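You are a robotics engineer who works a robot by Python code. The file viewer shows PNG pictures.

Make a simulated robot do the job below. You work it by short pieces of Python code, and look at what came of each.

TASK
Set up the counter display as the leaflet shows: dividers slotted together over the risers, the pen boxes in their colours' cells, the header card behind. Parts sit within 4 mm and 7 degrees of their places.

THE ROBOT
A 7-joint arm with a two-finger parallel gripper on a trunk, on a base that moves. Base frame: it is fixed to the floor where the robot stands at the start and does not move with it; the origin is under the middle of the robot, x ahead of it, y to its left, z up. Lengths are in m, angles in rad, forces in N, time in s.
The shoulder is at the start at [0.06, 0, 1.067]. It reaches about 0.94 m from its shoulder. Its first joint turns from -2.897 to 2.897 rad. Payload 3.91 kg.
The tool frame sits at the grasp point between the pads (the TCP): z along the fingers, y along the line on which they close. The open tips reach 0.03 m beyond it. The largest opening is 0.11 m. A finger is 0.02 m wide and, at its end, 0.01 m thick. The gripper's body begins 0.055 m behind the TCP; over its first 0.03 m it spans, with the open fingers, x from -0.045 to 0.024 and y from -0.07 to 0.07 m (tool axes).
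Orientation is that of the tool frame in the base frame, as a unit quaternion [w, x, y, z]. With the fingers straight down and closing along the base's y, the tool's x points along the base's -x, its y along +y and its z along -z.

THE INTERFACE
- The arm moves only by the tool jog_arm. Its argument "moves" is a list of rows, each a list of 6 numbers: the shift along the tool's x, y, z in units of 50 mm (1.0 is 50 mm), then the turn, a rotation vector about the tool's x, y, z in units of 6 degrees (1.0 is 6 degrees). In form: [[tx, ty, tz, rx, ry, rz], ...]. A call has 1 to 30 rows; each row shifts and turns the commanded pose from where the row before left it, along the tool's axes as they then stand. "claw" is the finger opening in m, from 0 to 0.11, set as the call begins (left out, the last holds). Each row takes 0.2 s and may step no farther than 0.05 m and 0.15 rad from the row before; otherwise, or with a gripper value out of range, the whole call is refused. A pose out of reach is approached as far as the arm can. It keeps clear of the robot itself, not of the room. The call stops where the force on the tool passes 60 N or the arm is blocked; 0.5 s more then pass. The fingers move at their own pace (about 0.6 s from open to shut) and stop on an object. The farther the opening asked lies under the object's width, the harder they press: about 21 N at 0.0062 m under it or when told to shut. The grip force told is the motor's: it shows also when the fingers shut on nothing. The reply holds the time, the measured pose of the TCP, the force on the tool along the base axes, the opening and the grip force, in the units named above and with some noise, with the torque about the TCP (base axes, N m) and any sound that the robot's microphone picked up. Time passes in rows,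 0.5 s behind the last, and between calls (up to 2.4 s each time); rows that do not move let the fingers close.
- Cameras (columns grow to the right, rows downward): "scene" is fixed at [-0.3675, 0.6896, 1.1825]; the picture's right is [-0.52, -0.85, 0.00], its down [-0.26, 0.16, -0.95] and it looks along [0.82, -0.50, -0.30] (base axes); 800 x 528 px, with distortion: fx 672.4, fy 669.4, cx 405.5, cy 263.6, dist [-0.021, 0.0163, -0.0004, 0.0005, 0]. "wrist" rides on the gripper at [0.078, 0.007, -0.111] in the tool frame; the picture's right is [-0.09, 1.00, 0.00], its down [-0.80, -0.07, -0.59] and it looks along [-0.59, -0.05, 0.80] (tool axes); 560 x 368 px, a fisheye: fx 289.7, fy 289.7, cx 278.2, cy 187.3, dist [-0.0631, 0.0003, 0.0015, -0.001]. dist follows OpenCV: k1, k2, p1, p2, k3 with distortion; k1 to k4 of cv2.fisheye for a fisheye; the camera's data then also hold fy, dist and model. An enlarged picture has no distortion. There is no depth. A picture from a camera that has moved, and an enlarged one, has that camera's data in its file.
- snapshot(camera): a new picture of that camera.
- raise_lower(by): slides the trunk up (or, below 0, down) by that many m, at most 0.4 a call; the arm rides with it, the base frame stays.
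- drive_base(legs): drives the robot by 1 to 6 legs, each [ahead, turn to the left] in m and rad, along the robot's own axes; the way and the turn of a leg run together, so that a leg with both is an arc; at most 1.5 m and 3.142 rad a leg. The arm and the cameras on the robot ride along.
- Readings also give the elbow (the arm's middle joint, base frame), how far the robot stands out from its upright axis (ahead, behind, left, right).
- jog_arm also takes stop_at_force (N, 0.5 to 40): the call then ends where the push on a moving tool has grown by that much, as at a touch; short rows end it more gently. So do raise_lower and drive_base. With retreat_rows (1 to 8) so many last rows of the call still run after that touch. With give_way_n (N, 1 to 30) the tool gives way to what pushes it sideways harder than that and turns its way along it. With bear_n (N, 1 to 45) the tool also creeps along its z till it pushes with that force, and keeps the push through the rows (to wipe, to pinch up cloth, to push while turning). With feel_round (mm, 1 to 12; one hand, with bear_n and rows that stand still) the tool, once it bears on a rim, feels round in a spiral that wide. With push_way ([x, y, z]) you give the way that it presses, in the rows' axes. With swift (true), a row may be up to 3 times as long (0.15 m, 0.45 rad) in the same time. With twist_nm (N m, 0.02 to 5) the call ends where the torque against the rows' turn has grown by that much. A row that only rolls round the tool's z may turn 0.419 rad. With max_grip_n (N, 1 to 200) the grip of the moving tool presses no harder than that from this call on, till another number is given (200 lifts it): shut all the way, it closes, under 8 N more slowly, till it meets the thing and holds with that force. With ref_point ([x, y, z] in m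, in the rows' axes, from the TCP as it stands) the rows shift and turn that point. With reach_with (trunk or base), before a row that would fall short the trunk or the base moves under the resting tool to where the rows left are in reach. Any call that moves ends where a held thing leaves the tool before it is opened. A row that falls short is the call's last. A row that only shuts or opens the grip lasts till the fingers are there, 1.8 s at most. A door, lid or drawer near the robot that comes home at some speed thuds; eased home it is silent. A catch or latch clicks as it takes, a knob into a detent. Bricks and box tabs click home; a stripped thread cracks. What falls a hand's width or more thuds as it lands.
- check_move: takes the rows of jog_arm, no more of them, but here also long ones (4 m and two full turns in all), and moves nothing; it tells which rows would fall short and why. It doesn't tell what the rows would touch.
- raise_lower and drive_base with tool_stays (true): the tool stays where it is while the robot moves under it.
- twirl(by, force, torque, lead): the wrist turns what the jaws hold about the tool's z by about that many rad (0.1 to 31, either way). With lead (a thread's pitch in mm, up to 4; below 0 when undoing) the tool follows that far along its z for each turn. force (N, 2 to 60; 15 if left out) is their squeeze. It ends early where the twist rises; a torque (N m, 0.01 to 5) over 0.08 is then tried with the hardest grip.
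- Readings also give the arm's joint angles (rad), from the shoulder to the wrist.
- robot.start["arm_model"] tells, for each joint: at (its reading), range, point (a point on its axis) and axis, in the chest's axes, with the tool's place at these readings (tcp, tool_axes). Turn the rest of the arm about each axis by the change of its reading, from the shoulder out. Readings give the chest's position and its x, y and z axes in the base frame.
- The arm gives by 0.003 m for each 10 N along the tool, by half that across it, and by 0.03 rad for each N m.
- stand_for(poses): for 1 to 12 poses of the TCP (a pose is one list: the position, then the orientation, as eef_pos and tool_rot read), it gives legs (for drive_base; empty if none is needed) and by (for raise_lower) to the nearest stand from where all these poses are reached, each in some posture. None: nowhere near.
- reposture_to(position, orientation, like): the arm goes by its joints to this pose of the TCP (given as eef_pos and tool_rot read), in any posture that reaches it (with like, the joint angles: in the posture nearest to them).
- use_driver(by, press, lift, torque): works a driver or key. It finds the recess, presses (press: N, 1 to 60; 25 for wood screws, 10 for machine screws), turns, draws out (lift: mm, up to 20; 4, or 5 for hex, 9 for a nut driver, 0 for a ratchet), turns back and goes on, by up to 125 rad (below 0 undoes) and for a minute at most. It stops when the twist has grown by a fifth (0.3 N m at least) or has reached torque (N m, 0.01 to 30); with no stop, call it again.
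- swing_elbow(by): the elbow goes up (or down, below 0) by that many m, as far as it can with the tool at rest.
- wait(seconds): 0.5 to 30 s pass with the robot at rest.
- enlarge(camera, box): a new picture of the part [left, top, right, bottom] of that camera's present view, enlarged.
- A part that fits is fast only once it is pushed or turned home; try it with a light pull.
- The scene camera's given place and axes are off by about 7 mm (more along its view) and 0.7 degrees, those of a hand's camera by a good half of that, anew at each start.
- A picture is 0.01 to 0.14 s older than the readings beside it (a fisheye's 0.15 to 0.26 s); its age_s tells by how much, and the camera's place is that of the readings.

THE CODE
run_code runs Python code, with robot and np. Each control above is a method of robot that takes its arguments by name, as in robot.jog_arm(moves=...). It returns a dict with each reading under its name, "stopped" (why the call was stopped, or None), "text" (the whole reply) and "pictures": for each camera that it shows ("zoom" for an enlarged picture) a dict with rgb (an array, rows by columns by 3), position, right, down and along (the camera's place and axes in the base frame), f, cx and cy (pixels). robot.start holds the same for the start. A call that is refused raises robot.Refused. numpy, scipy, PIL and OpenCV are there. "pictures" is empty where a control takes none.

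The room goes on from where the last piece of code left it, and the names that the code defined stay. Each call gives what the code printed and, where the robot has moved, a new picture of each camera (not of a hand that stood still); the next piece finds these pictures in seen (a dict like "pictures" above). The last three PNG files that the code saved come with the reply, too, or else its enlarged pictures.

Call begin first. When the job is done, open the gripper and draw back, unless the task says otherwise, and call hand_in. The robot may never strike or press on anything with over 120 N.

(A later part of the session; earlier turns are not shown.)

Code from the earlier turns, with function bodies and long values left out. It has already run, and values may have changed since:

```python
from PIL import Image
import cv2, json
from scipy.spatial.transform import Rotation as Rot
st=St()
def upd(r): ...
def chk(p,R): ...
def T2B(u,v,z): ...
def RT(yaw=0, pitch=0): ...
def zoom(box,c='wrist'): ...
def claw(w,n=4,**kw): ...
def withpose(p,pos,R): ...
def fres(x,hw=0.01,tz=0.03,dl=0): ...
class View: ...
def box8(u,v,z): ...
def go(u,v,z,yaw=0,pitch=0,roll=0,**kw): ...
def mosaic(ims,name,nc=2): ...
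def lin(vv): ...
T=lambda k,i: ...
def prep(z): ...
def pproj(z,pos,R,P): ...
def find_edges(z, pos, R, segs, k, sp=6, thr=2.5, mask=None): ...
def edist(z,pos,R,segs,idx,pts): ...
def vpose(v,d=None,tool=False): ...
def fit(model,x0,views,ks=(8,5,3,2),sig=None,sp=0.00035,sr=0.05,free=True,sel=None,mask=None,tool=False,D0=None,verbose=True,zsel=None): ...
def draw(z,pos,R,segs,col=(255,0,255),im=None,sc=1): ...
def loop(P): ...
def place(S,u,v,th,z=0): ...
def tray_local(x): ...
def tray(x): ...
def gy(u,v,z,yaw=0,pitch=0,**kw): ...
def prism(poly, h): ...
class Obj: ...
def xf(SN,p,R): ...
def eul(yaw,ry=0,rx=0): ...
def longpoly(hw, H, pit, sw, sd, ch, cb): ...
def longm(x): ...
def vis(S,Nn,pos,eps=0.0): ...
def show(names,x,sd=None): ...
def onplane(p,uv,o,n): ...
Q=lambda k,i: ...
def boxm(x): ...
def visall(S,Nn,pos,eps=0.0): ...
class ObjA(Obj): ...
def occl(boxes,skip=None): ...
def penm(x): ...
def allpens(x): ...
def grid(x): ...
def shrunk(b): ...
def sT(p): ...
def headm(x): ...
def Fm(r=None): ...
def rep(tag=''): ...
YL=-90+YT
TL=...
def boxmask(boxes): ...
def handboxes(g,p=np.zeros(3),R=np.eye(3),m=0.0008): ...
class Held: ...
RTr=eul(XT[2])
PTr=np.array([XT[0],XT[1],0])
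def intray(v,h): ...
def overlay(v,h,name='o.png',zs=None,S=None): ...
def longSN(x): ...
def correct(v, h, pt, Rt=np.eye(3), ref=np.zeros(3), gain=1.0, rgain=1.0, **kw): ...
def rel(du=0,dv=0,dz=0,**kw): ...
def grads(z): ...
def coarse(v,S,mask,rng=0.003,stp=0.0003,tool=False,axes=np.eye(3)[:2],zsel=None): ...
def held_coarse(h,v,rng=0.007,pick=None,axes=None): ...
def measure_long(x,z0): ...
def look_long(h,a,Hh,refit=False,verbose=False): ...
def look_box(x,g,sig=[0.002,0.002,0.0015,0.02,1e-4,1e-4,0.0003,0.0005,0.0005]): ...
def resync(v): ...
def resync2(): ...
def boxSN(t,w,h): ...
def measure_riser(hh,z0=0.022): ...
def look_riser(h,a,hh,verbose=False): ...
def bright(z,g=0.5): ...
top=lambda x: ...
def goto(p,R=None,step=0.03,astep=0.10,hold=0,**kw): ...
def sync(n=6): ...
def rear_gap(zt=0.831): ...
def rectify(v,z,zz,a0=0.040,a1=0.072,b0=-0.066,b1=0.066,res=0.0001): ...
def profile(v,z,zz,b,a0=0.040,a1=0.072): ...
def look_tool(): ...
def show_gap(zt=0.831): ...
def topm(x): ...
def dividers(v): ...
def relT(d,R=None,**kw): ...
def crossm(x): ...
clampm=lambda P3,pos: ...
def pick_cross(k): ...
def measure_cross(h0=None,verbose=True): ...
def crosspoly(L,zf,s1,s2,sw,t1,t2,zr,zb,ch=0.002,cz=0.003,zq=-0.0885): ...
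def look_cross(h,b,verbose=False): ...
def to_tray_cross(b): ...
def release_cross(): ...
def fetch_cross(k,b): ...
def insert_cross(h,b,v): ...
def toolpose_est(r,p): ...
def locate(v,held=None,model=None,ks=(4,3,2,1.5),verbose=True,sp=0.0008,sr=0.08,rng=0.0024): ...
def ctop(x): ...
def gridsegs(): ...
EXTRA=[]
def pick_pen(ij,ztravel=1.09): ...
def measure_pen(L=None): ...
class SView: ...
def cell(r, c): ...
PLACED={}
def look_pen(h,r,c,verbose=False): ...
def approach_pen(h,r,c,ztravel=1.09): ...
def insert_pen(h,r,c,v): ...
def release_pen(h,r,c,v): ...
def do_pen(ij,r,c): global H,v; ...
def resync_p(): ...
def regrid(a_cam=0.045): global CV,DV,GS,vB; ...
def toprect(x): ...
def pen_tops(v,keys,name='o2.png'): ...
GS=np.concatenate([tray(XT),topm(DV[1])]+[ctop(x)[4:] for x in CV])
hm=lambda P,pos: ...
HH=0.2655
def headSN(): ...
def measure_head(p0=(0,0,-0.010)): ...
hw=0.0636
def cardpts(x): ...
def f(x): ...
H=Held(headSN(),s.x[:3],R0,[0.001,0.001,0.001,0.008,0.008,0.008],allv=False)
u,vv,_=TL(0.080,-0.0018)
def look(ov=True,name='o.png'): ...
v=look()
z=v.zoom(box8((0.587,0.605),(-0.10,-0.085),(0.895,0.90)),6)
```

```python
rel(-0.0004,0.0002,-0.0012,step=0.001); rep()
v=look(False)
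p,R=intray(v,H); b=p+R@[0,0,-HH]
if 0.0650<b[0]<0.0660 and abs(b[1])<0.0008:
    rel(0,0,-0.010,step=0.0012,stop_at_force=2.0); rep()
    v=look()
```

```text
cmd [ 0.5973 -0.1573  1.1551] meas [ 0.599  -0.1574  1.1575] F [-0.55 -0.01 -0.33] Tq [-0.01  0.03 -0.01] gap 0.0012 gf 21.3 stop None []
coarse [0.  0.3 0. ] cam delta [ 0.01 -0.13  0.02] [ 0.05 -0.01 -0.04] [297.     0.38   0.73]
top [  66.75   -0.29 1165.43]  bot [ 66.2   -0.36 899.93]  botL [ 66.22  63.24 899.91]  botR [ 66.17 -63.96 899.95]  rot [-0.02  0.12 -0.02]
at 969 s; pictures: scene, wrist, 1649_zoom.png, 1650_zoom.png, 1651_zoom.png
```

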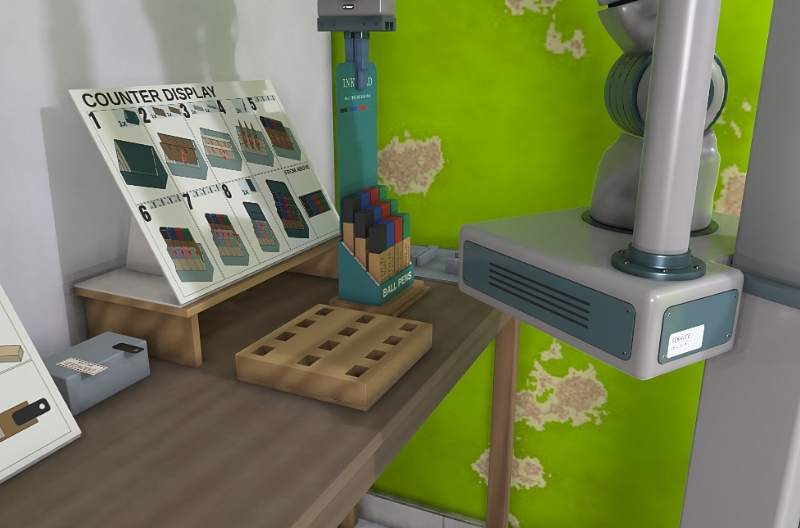

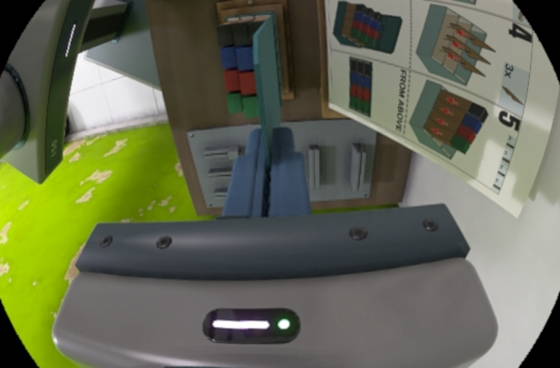

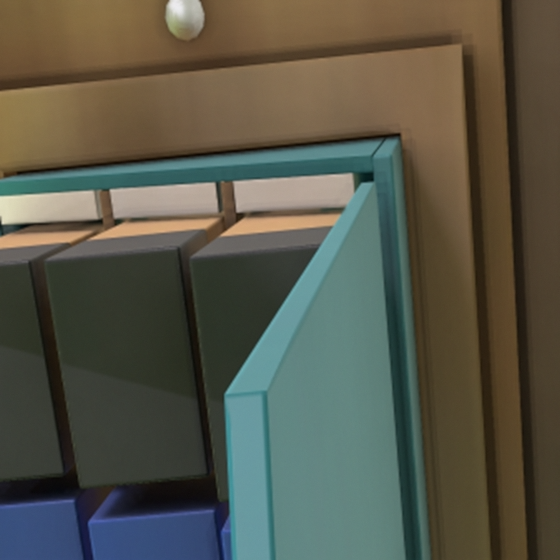

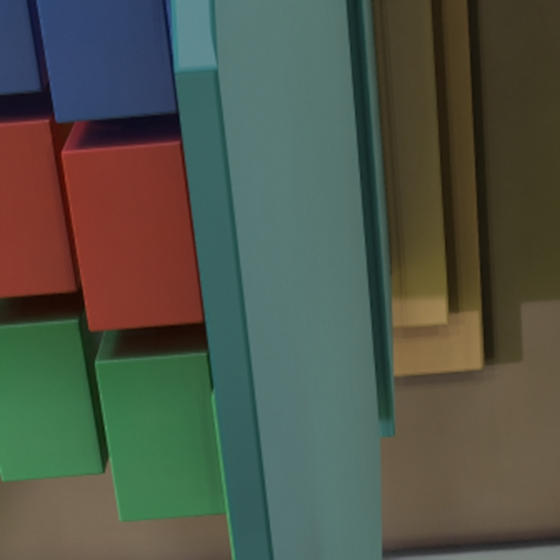

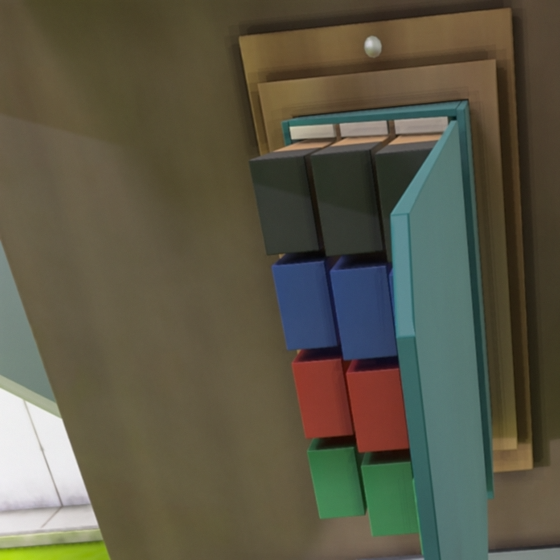

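```python
rel(-0.0006,0.0001,0,step=0.001); rep()
v=look(False)
p,R=intray(v,H); b=p+R@[0,0,-HH]
if 0.0649<b[0]<0.0659 and abs(b[1])<0.0008:
    rel(0,0,-0.010,step=0.0012,stop_at_force=2.0); rep()
    v=look()
```

```text
cmd [ 0.5967 -0.1572  1.1551] meas [ 0.5995 -0.1586  1.1565] F [-0.14 -0.26 -0.04] Tq [-0.01  0.02  0.01] gap 0.0012 gf 20.9 stop None []
coarse [-0.3 -0.3 -0. ] cam delta [-0.05 -0.34  0.19] [ 0.01  0.01 -0.02] [295.     0.3    0.73]
top [  66.14   -0.7  1164.69]  bot [ 65.45  -0.72 899.19]  botL [ 65.51  62.88 899.18]  botR [ 65.4  -64.32 899.19]  rot [-0.    0.15 -0.05]
 cmd [ 0.5967 -0.1572  1.1451] meas [ 0.5982 -0.1571  1.1468] F [ 0.09 -0.08 -0.37] Tq [-0.04  0.    0.  ] gap 0.0012 gf 21.2 stop None []
coarse [0.  0.6 0. ] cam delta [-0.02  0.15  0.1 ] [ 0.06  0.   -0.05] [295.     0.28   0.74]
top [  65.96   -0.15 1155.11]  bot [ 65.29  -0.08 889.61]  botL [ 65.29  63.52 889.62]  botR [ 65.28 -63.68 889.59]  rot [ 0.01  0.14 -0.  ]
at 973 s; pictures: scene, wrist, o.png
```

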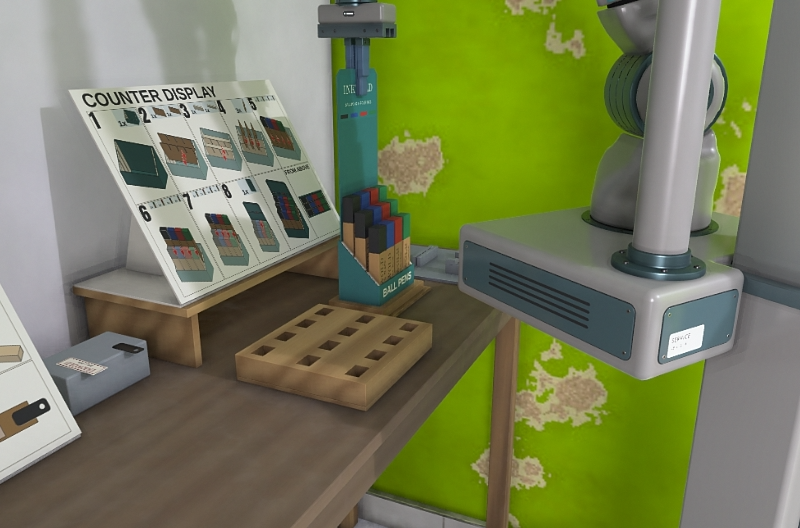

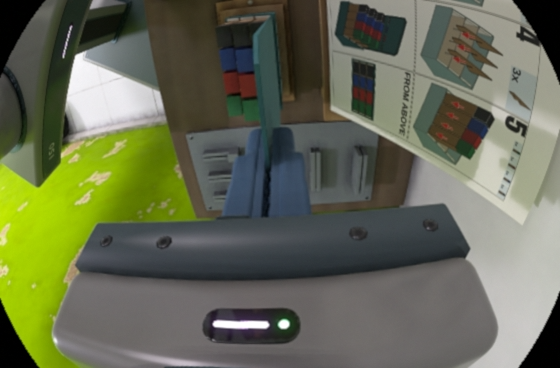

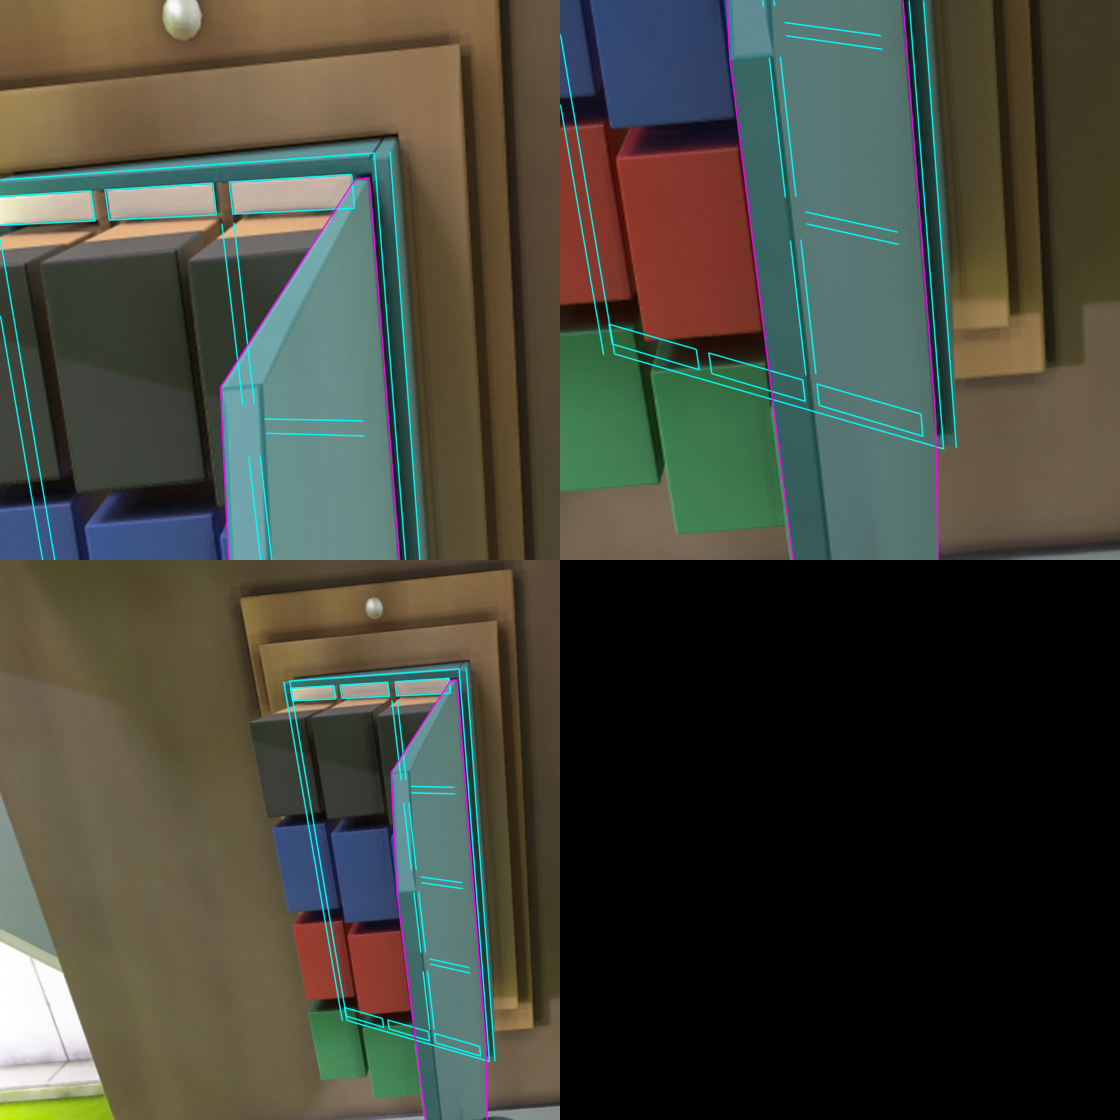

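```python
for dz in (0.025,0.028):
    r=rel(0.0001,0,-dz,step=0.003,stop_at_force=2.5); rep()
    v=look()
    if r['stopped']: break
```

```text
cmd [ 0.5968 -0.1572  1.1201] meas [ 0.5986 -0.1571  1.1231] F [ 0.24  0.05 -0.08] Tq [0.03 0.02 0.01] gap 0.0012 gf 21.0 stop None []
coarse [ 0.9 -0.3 -0. ] cam delta [ 0.35 -0.41  0.05] [ 0.02 -0.02  0.01] [363.     0.53   0.6 ]
top [  66.11   -0.37 1131.24]  bot [ 65.42  -0.36 865.74]  botL [ 65.46  63.24 865.74]  botR [ 65.38 -63.96 865.74]  rot [ 0.    0.15 -0.03]
 cmd [ 0.5969 -0.1572  1.0921] meas [ 0.5985 -0.1573  1.0937] F [-0.44  0.12 -0.12] Tq [-0.01  0.02  0.01] gap 0.0012 gf 20.9 stop None []
coarse [0.6 0.  0. ] cam delta [ 0.24 -0.15  0.12] [ 0.03 -0.01  0.02] [333.     0.46   0.62]
top [  66.08   -0.49 1101.98]  bot [ 65.42  -0.53 836.48]  botL [ 65.48  63.07 836.47]  botR [ 65.37 -64.13 836.49]  rot [-0.01  0.14 -0.05]
at 980 s; pictures: scene, wrist, o.png
```

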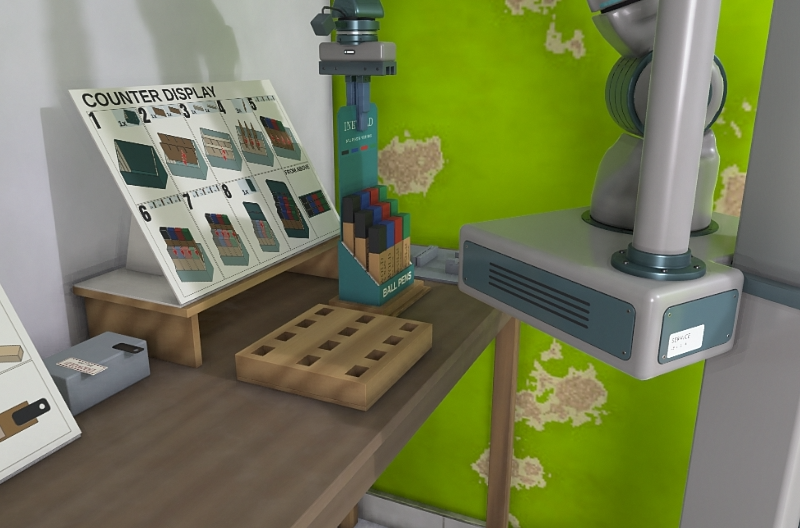

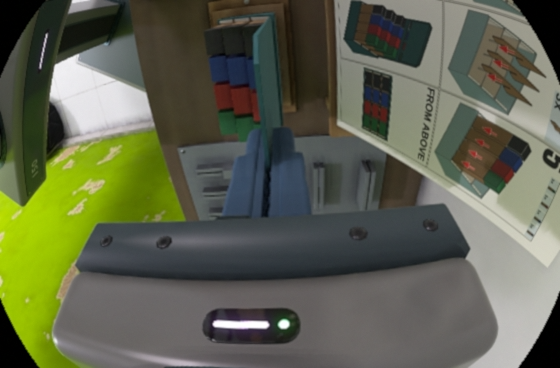

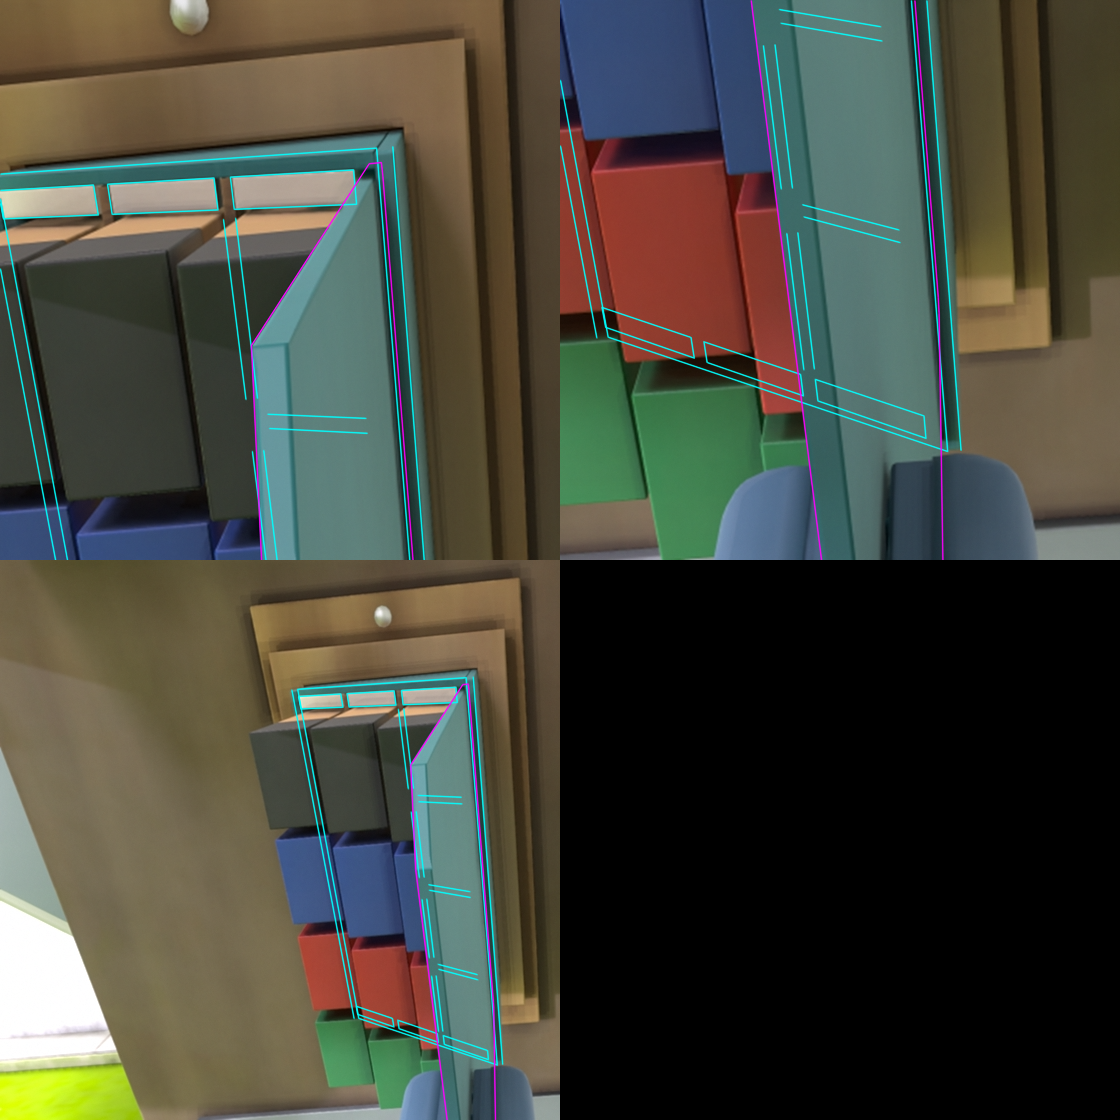

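```python
for dz,stp in ((0.012,0.0015),(0.031,0.003)):
    r=rel(0.0,0.0001,-dz,step=stp,stop_at_force=2.5); rep()
    v=look()
    if r['stopped']: break
```

```text
cmd [ 0.5969 -0.1571  1.0801] meas [ 0.5976 -0.1573  1.0823] F [ 0.24 -0.21 -0.09] Tq [-0.02  0.01  0.02] gap 0.0012 gf 20.9 stop None []
coarse [0.9 0.  0. ] cam delta [ 0.39 -0.25 -0.03] [ 0.01 -0.03  0.01] [335.     0.4    0.62]
top [  65.63   -0.48 1091.06]  bot [ 65.26  -0.48 825.56]  botL [ 65.31  63.12 825.56]  botR [ 65.2  -64.08 825.56]  rot [ 0.    0.08 -0.05]
 cmd [ 0.5969 -0.157   1.0491] meas [ 0.5976 -0.1568  1.0508] F [ 0.22  0.15 -0.16] Tq [ 0.01 -0.03  0.  ] gap 0.0012 gf 21.3 stop None []
coarse [ 0.6 -0.9 -0. ] cam delta [ 0.59 -0.84  0.25] [-0.01 -0.02  0.04] [290.     0.38   0.66]
top [  65.45   -0.43 1059.27]  bot [ 65.04  -0.47 793.77]  botL [ 65.07  63.13 793.77]  botR [ 65.   -64.07 793.78]  rot [-0.01  0.09 -0.03]
at 986 s; pictures: scene, wrist, o.png
```

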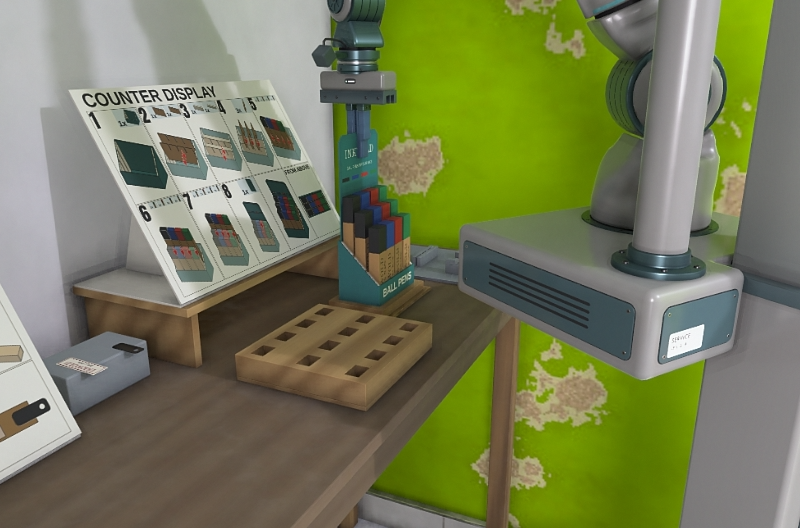

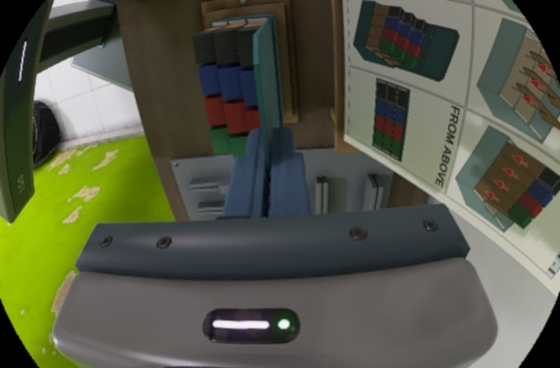

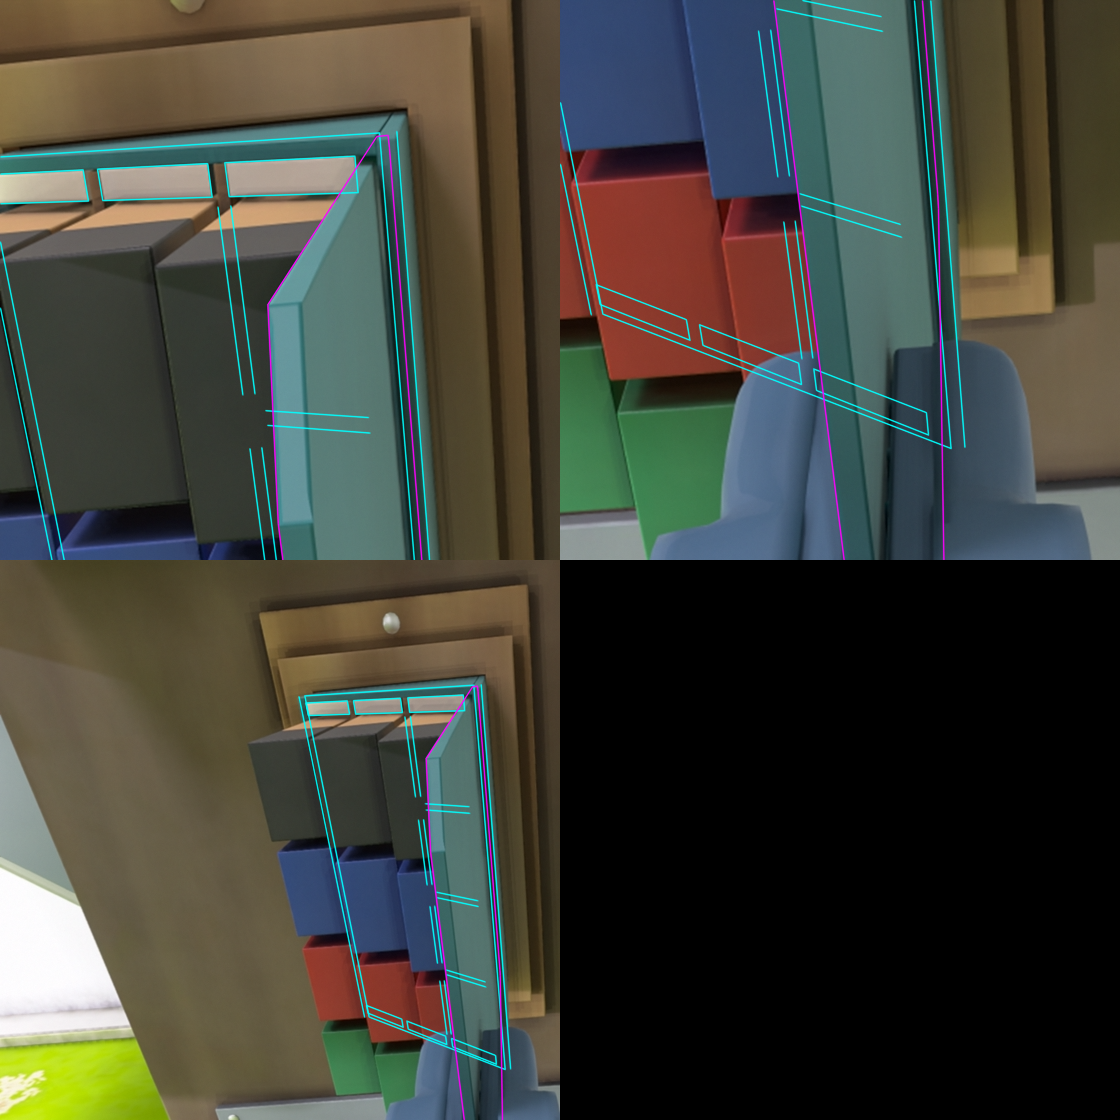

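```python
r=rel(0.0003,0.0001,-0.011,step=0.0008,stop_at_force=2.5); rep()
v=look(); rep()
```

```text
STOPPED: stopped in row 12: the force on the tool changed by as much as was ask
 cmd [ 0.5971 -0.1569  1.0423] meas [ 0.5969 -0.1581  1.044 ] F [ 0.36 -0.72  1.1 ] Tq [0.01 0.02 0.  ] gap 0.0012 gf 20.7 stop stopped in row 12: the force on the tool changed by as much as was asked; the commanded pose now lies on the row's line, as far along as the tool got []
coarse [1.2 0.9 0. ] cam delta [ 0.83  0.63 -0.02] [ 0.06 -0.04  0.01] [312.     0.39   0.66]
top [  65.54   -0.71 1052.11]  bot [ 65.04  -0.65 786.61]  botL [ 65.07  62.95 786.63]  botR [ 65.   -64.25 786.6 ]  rot [ 0.01  0.11 -0.03]
 cmd [ 0.5971 -0.1569  1.0423] meas [ 0.597  -0.158   1.0441] F [-0.34  0.01  0.71] Tq [ 0.01 -0.02 -0.01] gap 0.0012 gf 21.4 stop None []
at 990 s; pictures: scene, wrist, o.png
```

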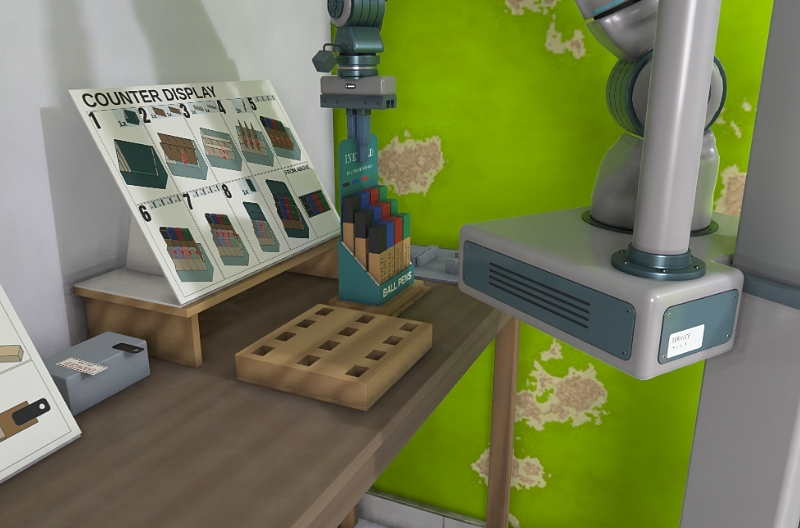

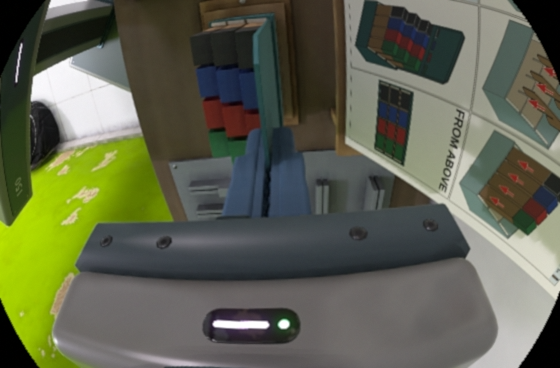

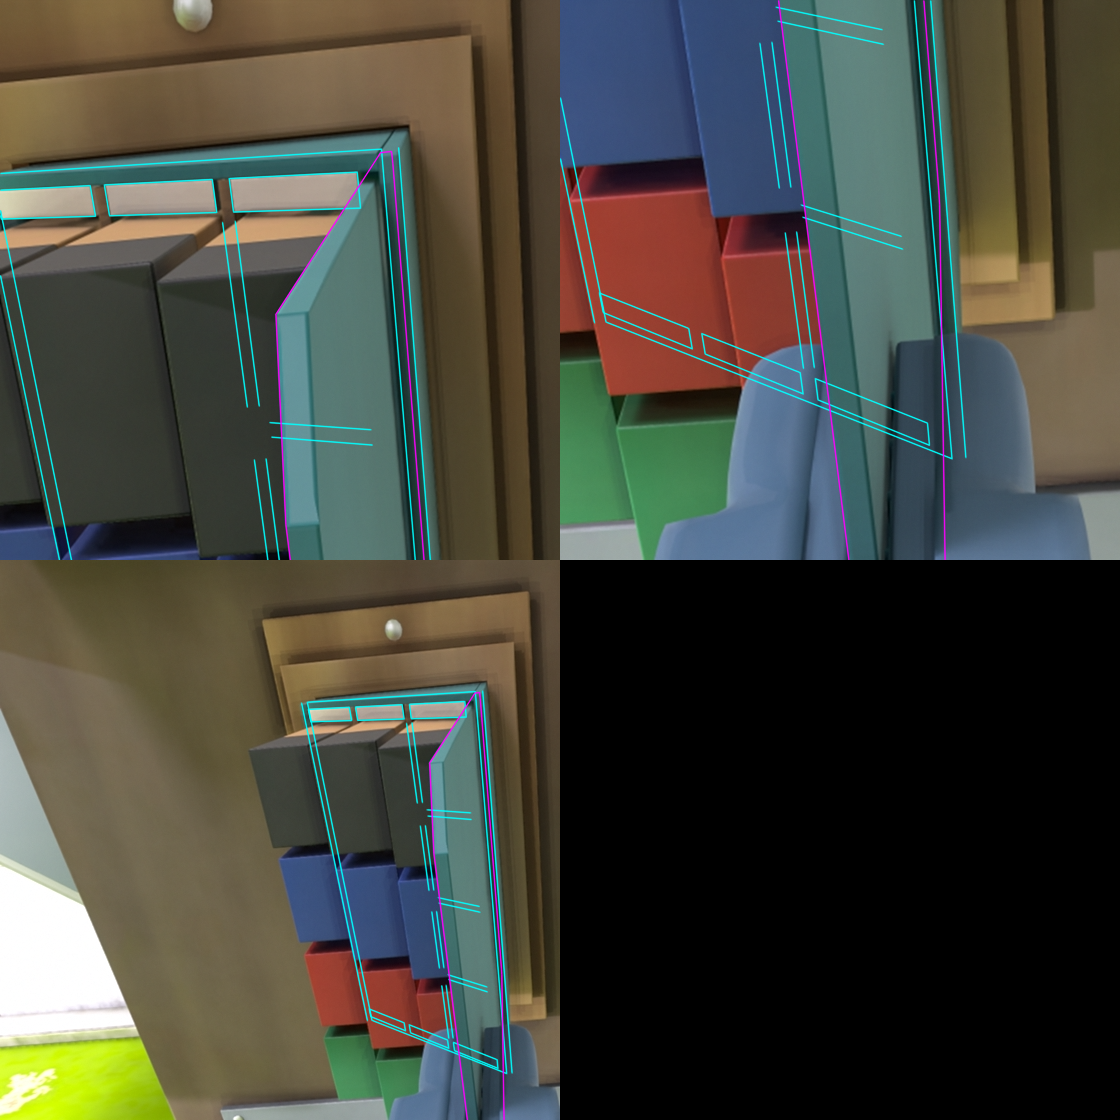

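```python
claw(0.020,5); rep()
rel(0,0,0.075,step=0.008,stop_at_force=4); rep()
claw(0.05,3)
rel(-0.045,0,0.03,step=0.02); rep()
v=View(0.5)
v.zoom(box8((0.560,0.61),(-0.13,-0.085),(0.86,0.905)),6)
v.zoom(box8((0.560,0.61),(-0.228,-0.17),(0.86,0.905)),6)
v.zoom(box8((0.53,0.61),(-0.228,-0.085),(0.835,1.055)),4)
v.zoom(box8((0.59,0.605),(-0.12,-0.085),(1.0,1.055)),6)
mosaic([bright(z,0.7) for z in v.z],'a.png')
zs=zoom([300,120,450,320],'scene'); Image.fromarray(zs['rgb']).save('b.png')
```

```text
cmd [ 0.5971 -0.1569  1.0423] meas [ 0.5971 -0.1579  1.0439] F [-0.16 -0.24  0.13] Tq [ 0.03 -0.01 -0.03] gap 0.02 gf 0.2 stop None []
 cmd [ 0.5971 -0.1569  1.1173] meas [ 0.5976 -0.1585  1.1189] F [ 0.06  0.13 -0.09] Tq [-0.01 -0.04 -0.03] gap 0.02 gf 0.1 stop None []
 cmd [ 0.5521 -0.1572  1.1473] meas [ 0.5522 -0.1579  1.1491] F [-0.16 -0.05  0.09] Tq [-0.01  0.02  0.  ] gap 0.0504 gf 0.0 stop None []
at 998 s; pictures: scene, wrist, a.png, b.png
```

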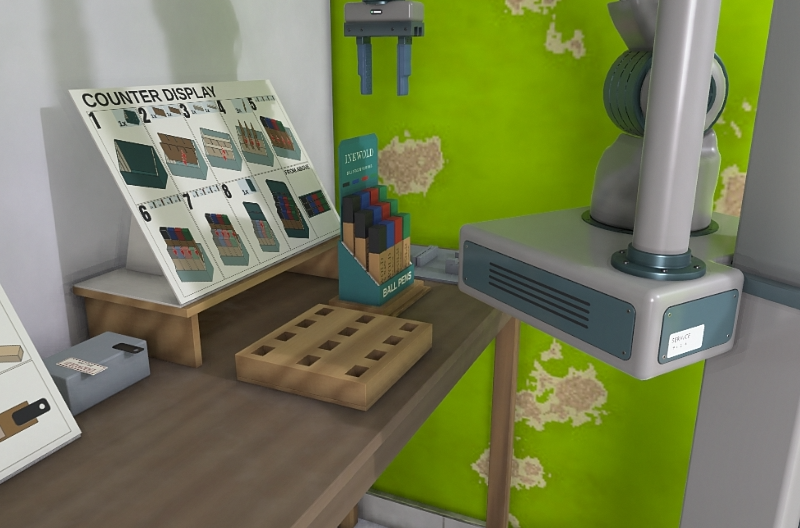

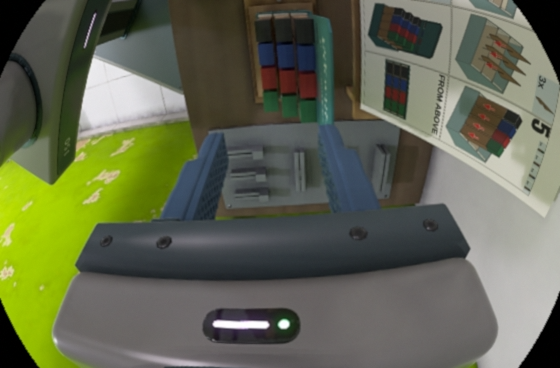

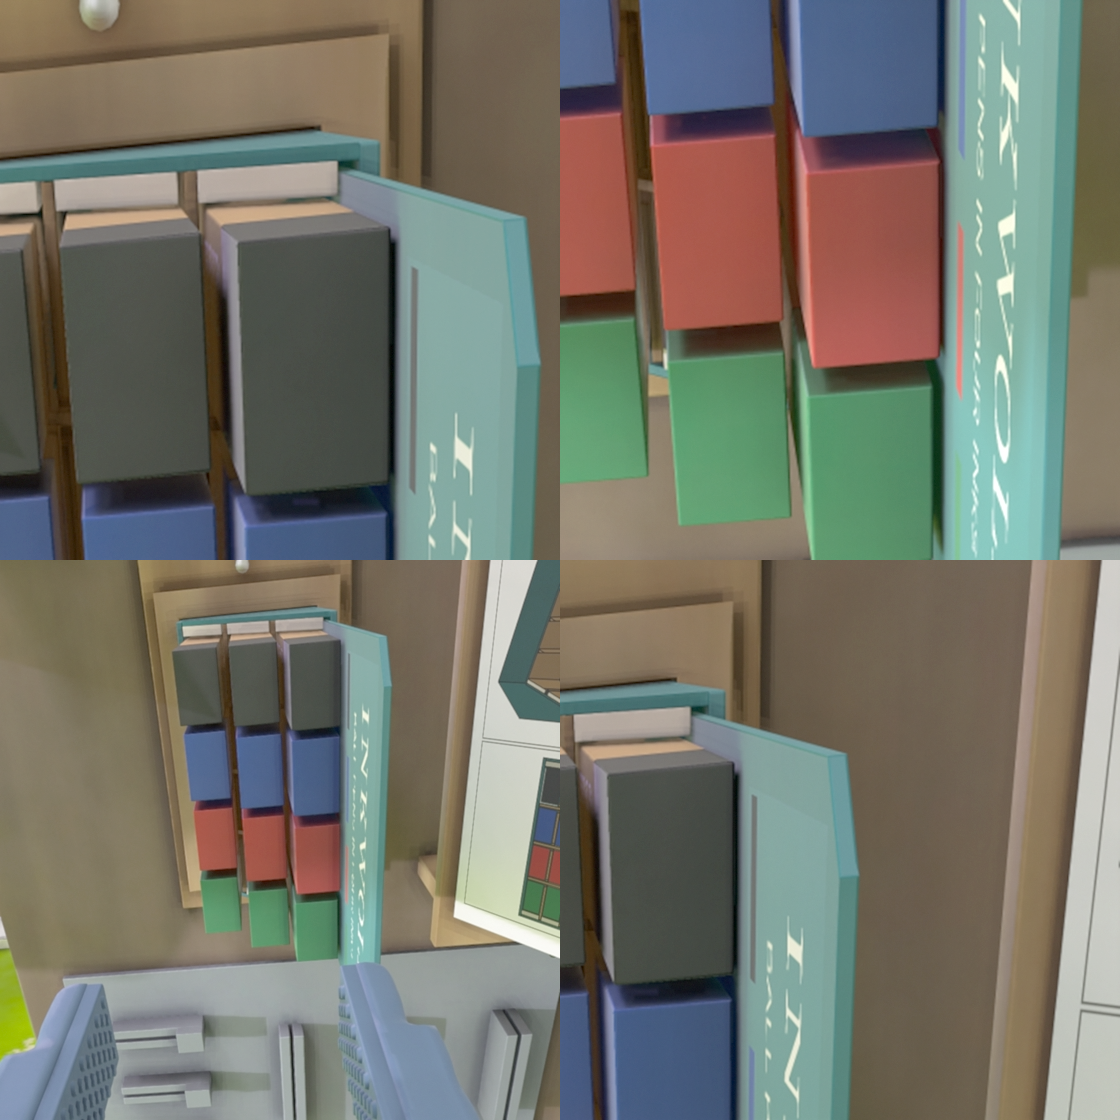

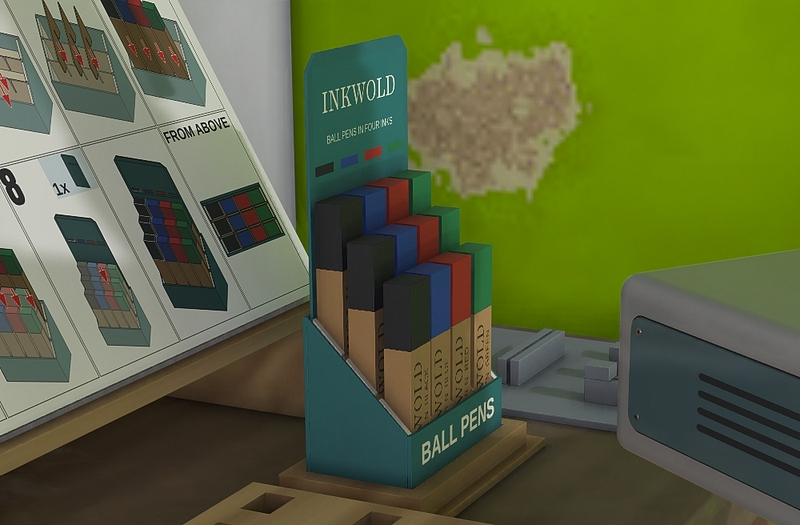

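```python
SN=headSN()
def cardm(x):
    R=RTr@Rot.from_rotvec(x[3:6]).as_matrix(); pb=PTr+RTr@x[:3]
    return xf(SN,pb+R@[0,0,HH],R)
x0=np.array([0.0655,0,0.7868,0,0,0])
Rc=RTr; EX0=list(EXTRA)
EXTRA.append((PTr+RTr@np.array([0.0655,0,0.7868+HH/2]),RTr,np.array([0.002,0.065,HH/2+0.001])))
locate(v,None,model=GS)
EXTRA[:]=EX0
O=Obj(cardm)
mk=boxmask(handboxes(v.r['finger_gap'],v.tp,v.tR,0.0012)+EXTRA)
x=fit(O,x0,[v],ks=(10,6,4,2,1.5),sig=[0.001,0.001,0.002,0.01,0.015,0.01],sel=O.sel,free=False,mask=lambda P,pos: mk(P,pos)&(P[:,2]>0.90))
R=Rot.from_rotvec(x[3:]).as_matrix()
print('bottom',(x[:3]*1000).round(2),'top',((x[:3]+R@[0,0,HH])*1000).round(2),np.degrees(x[3:]).round(2))
mosaic([draw(bright(z,0.7),*vpose(v),O.vs(x,vpose(v)[0])) for z in v.z],'a.png')
try: print(pen_tops(v,list(PLACED.keys())))
except Exception as e: print('pen_tops',e)
```

```text
coarse [0.3 0.  0. ] cam delta [ 0.1  -0.21  0.06] [ 0.02 -0.01 -0.03] [254.     0.38   0.77]
n 159 med|e| 0.21
bottom [ 65.39  -0.65 786.74] top [  65.66   -0.67 1052.24] [0.   0.06 0.04]
(0, 0) green top off a 0.40 b -0.57 yaw -0.7 med 0.41 n 44
(0, 1) red top off a 1.11 b -0.44 yaw -0.1 med 0.36 n 49
(0, 2) blue top off a 0.57 b -0.04 yaw 0.0 med 0.43 n 54
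(0, 3) black top off a -0.29 b -0.58 yaw -0.2 med 0.15 n 59
(1, 0) green top off a 1.00 b -0.40 yaw 0.2 med 0.33 n 47
(1, 1) red top off a 0.93 b -0.19 yaw -0.2 med 0.26 n 52
(1, 2) blue top off a 0.90 b -0.22 yaw 0.1 med 0.24 n 58
(1, 3) black top off a 0.52 b 0.10 yaw 0.0 med 0.17 n 63
(2, 0) green top off a -0.43 b 0.46 yaw 0.0 med 0.26 n 51
(2, 1) red top off a 0.64 b 0.00 yaw 0.3 med 0.78 n 55
(2, 2) blue top off a 0.18 b 0.15 yaw -0.0 med 0.46 n 61
(2, 3) black top off a 0.62 b -0.30 yaw 0.1 med 0.20 n 69
None
at 998 s; pictures: a.png, o2.png
```

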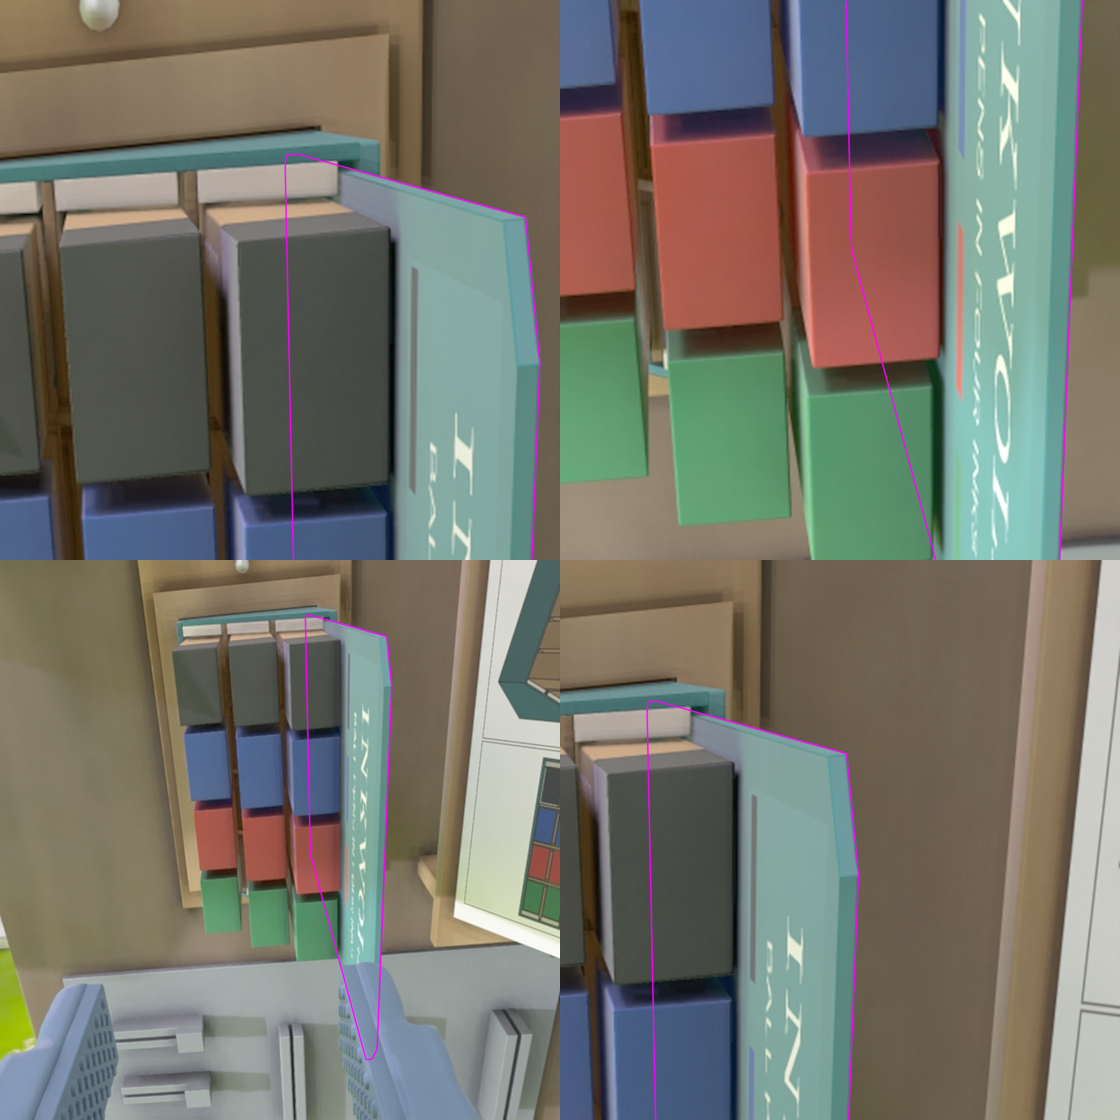

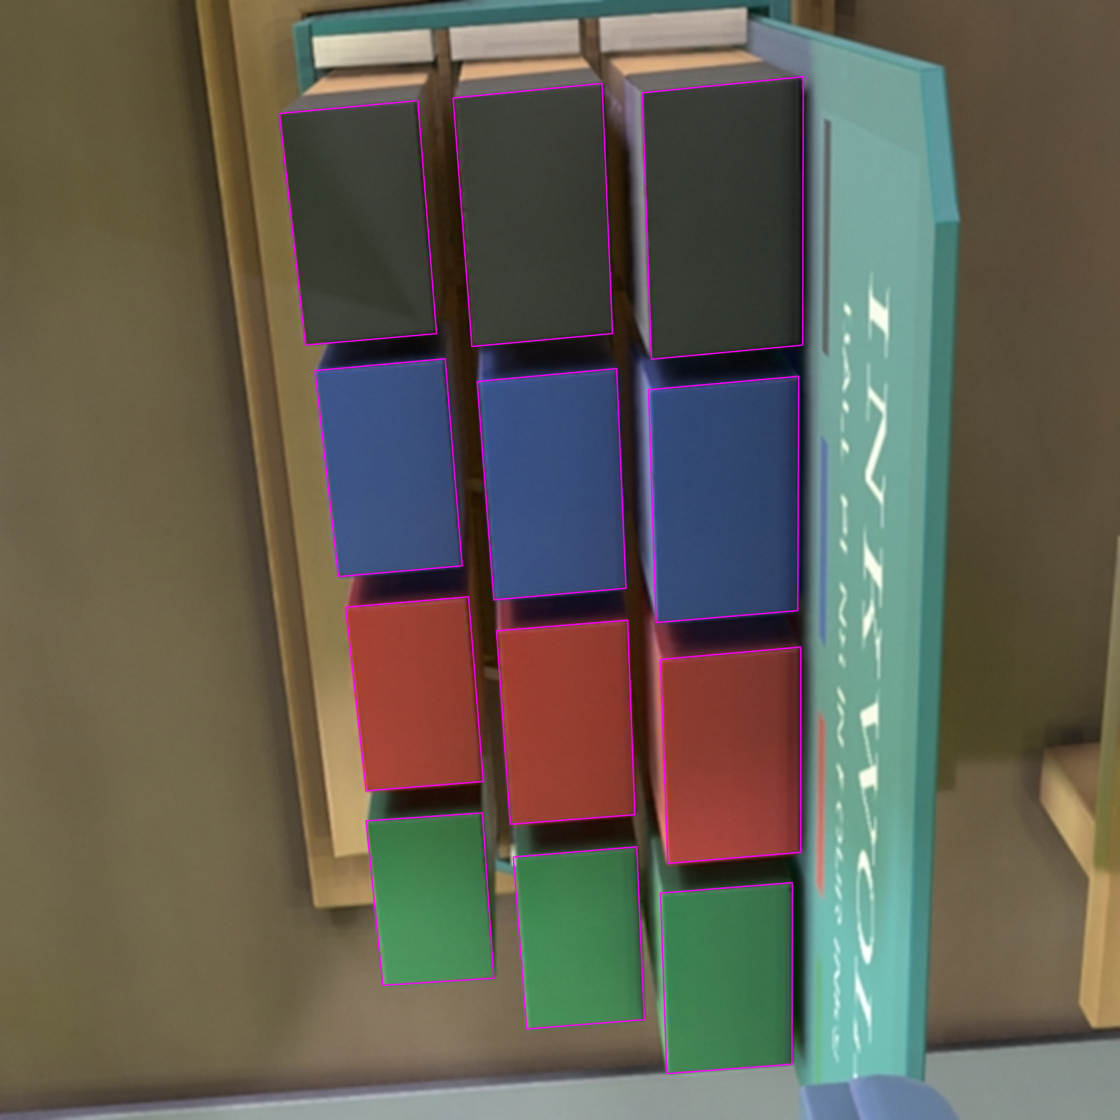

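```python
print(chk(T2B(0.46,-0.157,1.25),RT(YL)))
gy(0.552,-0.157,1.21,YL,step=0.03,claw=0.10)
gy(0.46,-0.157,1.25,YL,step=0.03,hold=2); rep()
upd(robot.wait(seconds=3)); print(st.r['text'][-400:])
zs=zoom([240,120,470,340],'scene'); Image.fromarray(bright(zs,0.8)['rgb']).save('b.png')
```

```text
every row is in reach
 cmd [ 0.46  -0.157  1.25 ] meas [ 0.4614 -0.1585  1.2522] F [-0.53 -0.26 -0.01] Tq [-0.02  0.02 -0.02] gap 0.1 gf 0.1 stop None []
, 0.0, -0.03]
finger_gap: 0.1
gripper_force: 0.0
joint angles: [-1.237, -0.239, -0.686, 2.026, -0.155, 1.311, 1.588]
elbow: [0.1817, -0.0654, 1.5119]
trunk travel left (down, up): [-0.583, 0.027]
robot x, y, heading: [0.118, -0.0036, -0.001]
stands out: [0.411, 0.25, 0.275, 0.258]
chest position: [0.1214, 0.0007, 1.1389]
chest axes: [[1.0, -0.0005, 0.0], [0.0005, 1.0, -0.0001], [0.0, 0.0001, 1.0]]
at 1003 s; pictures: scene, wrist, b.png
```

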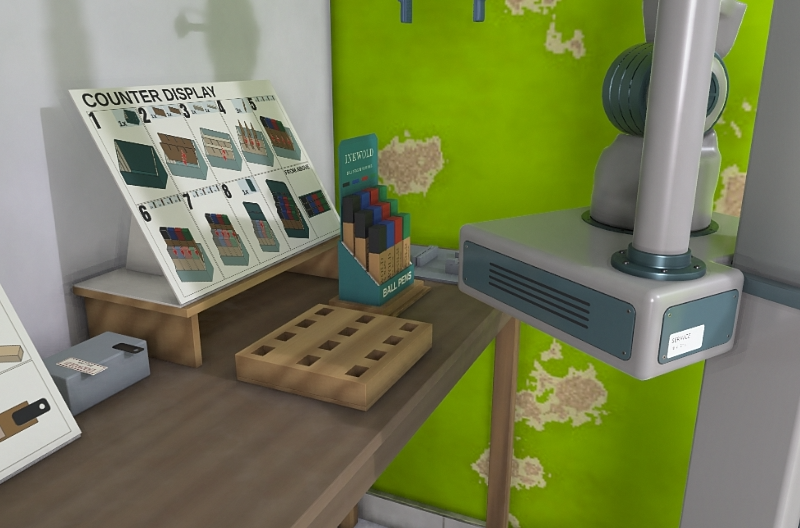

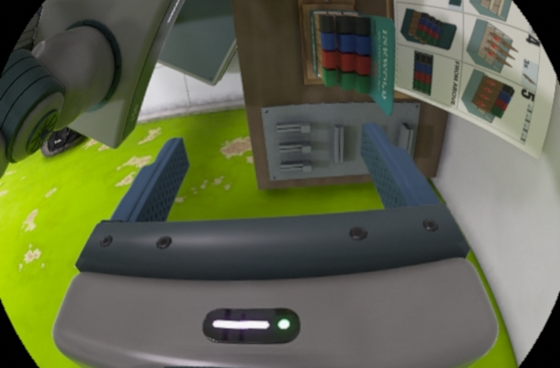

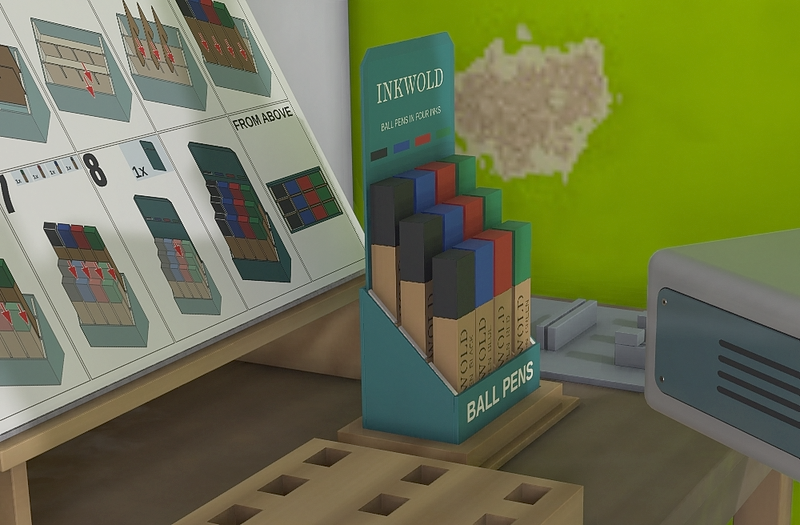

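Request:
hand_in()

```text
Handed in.
```

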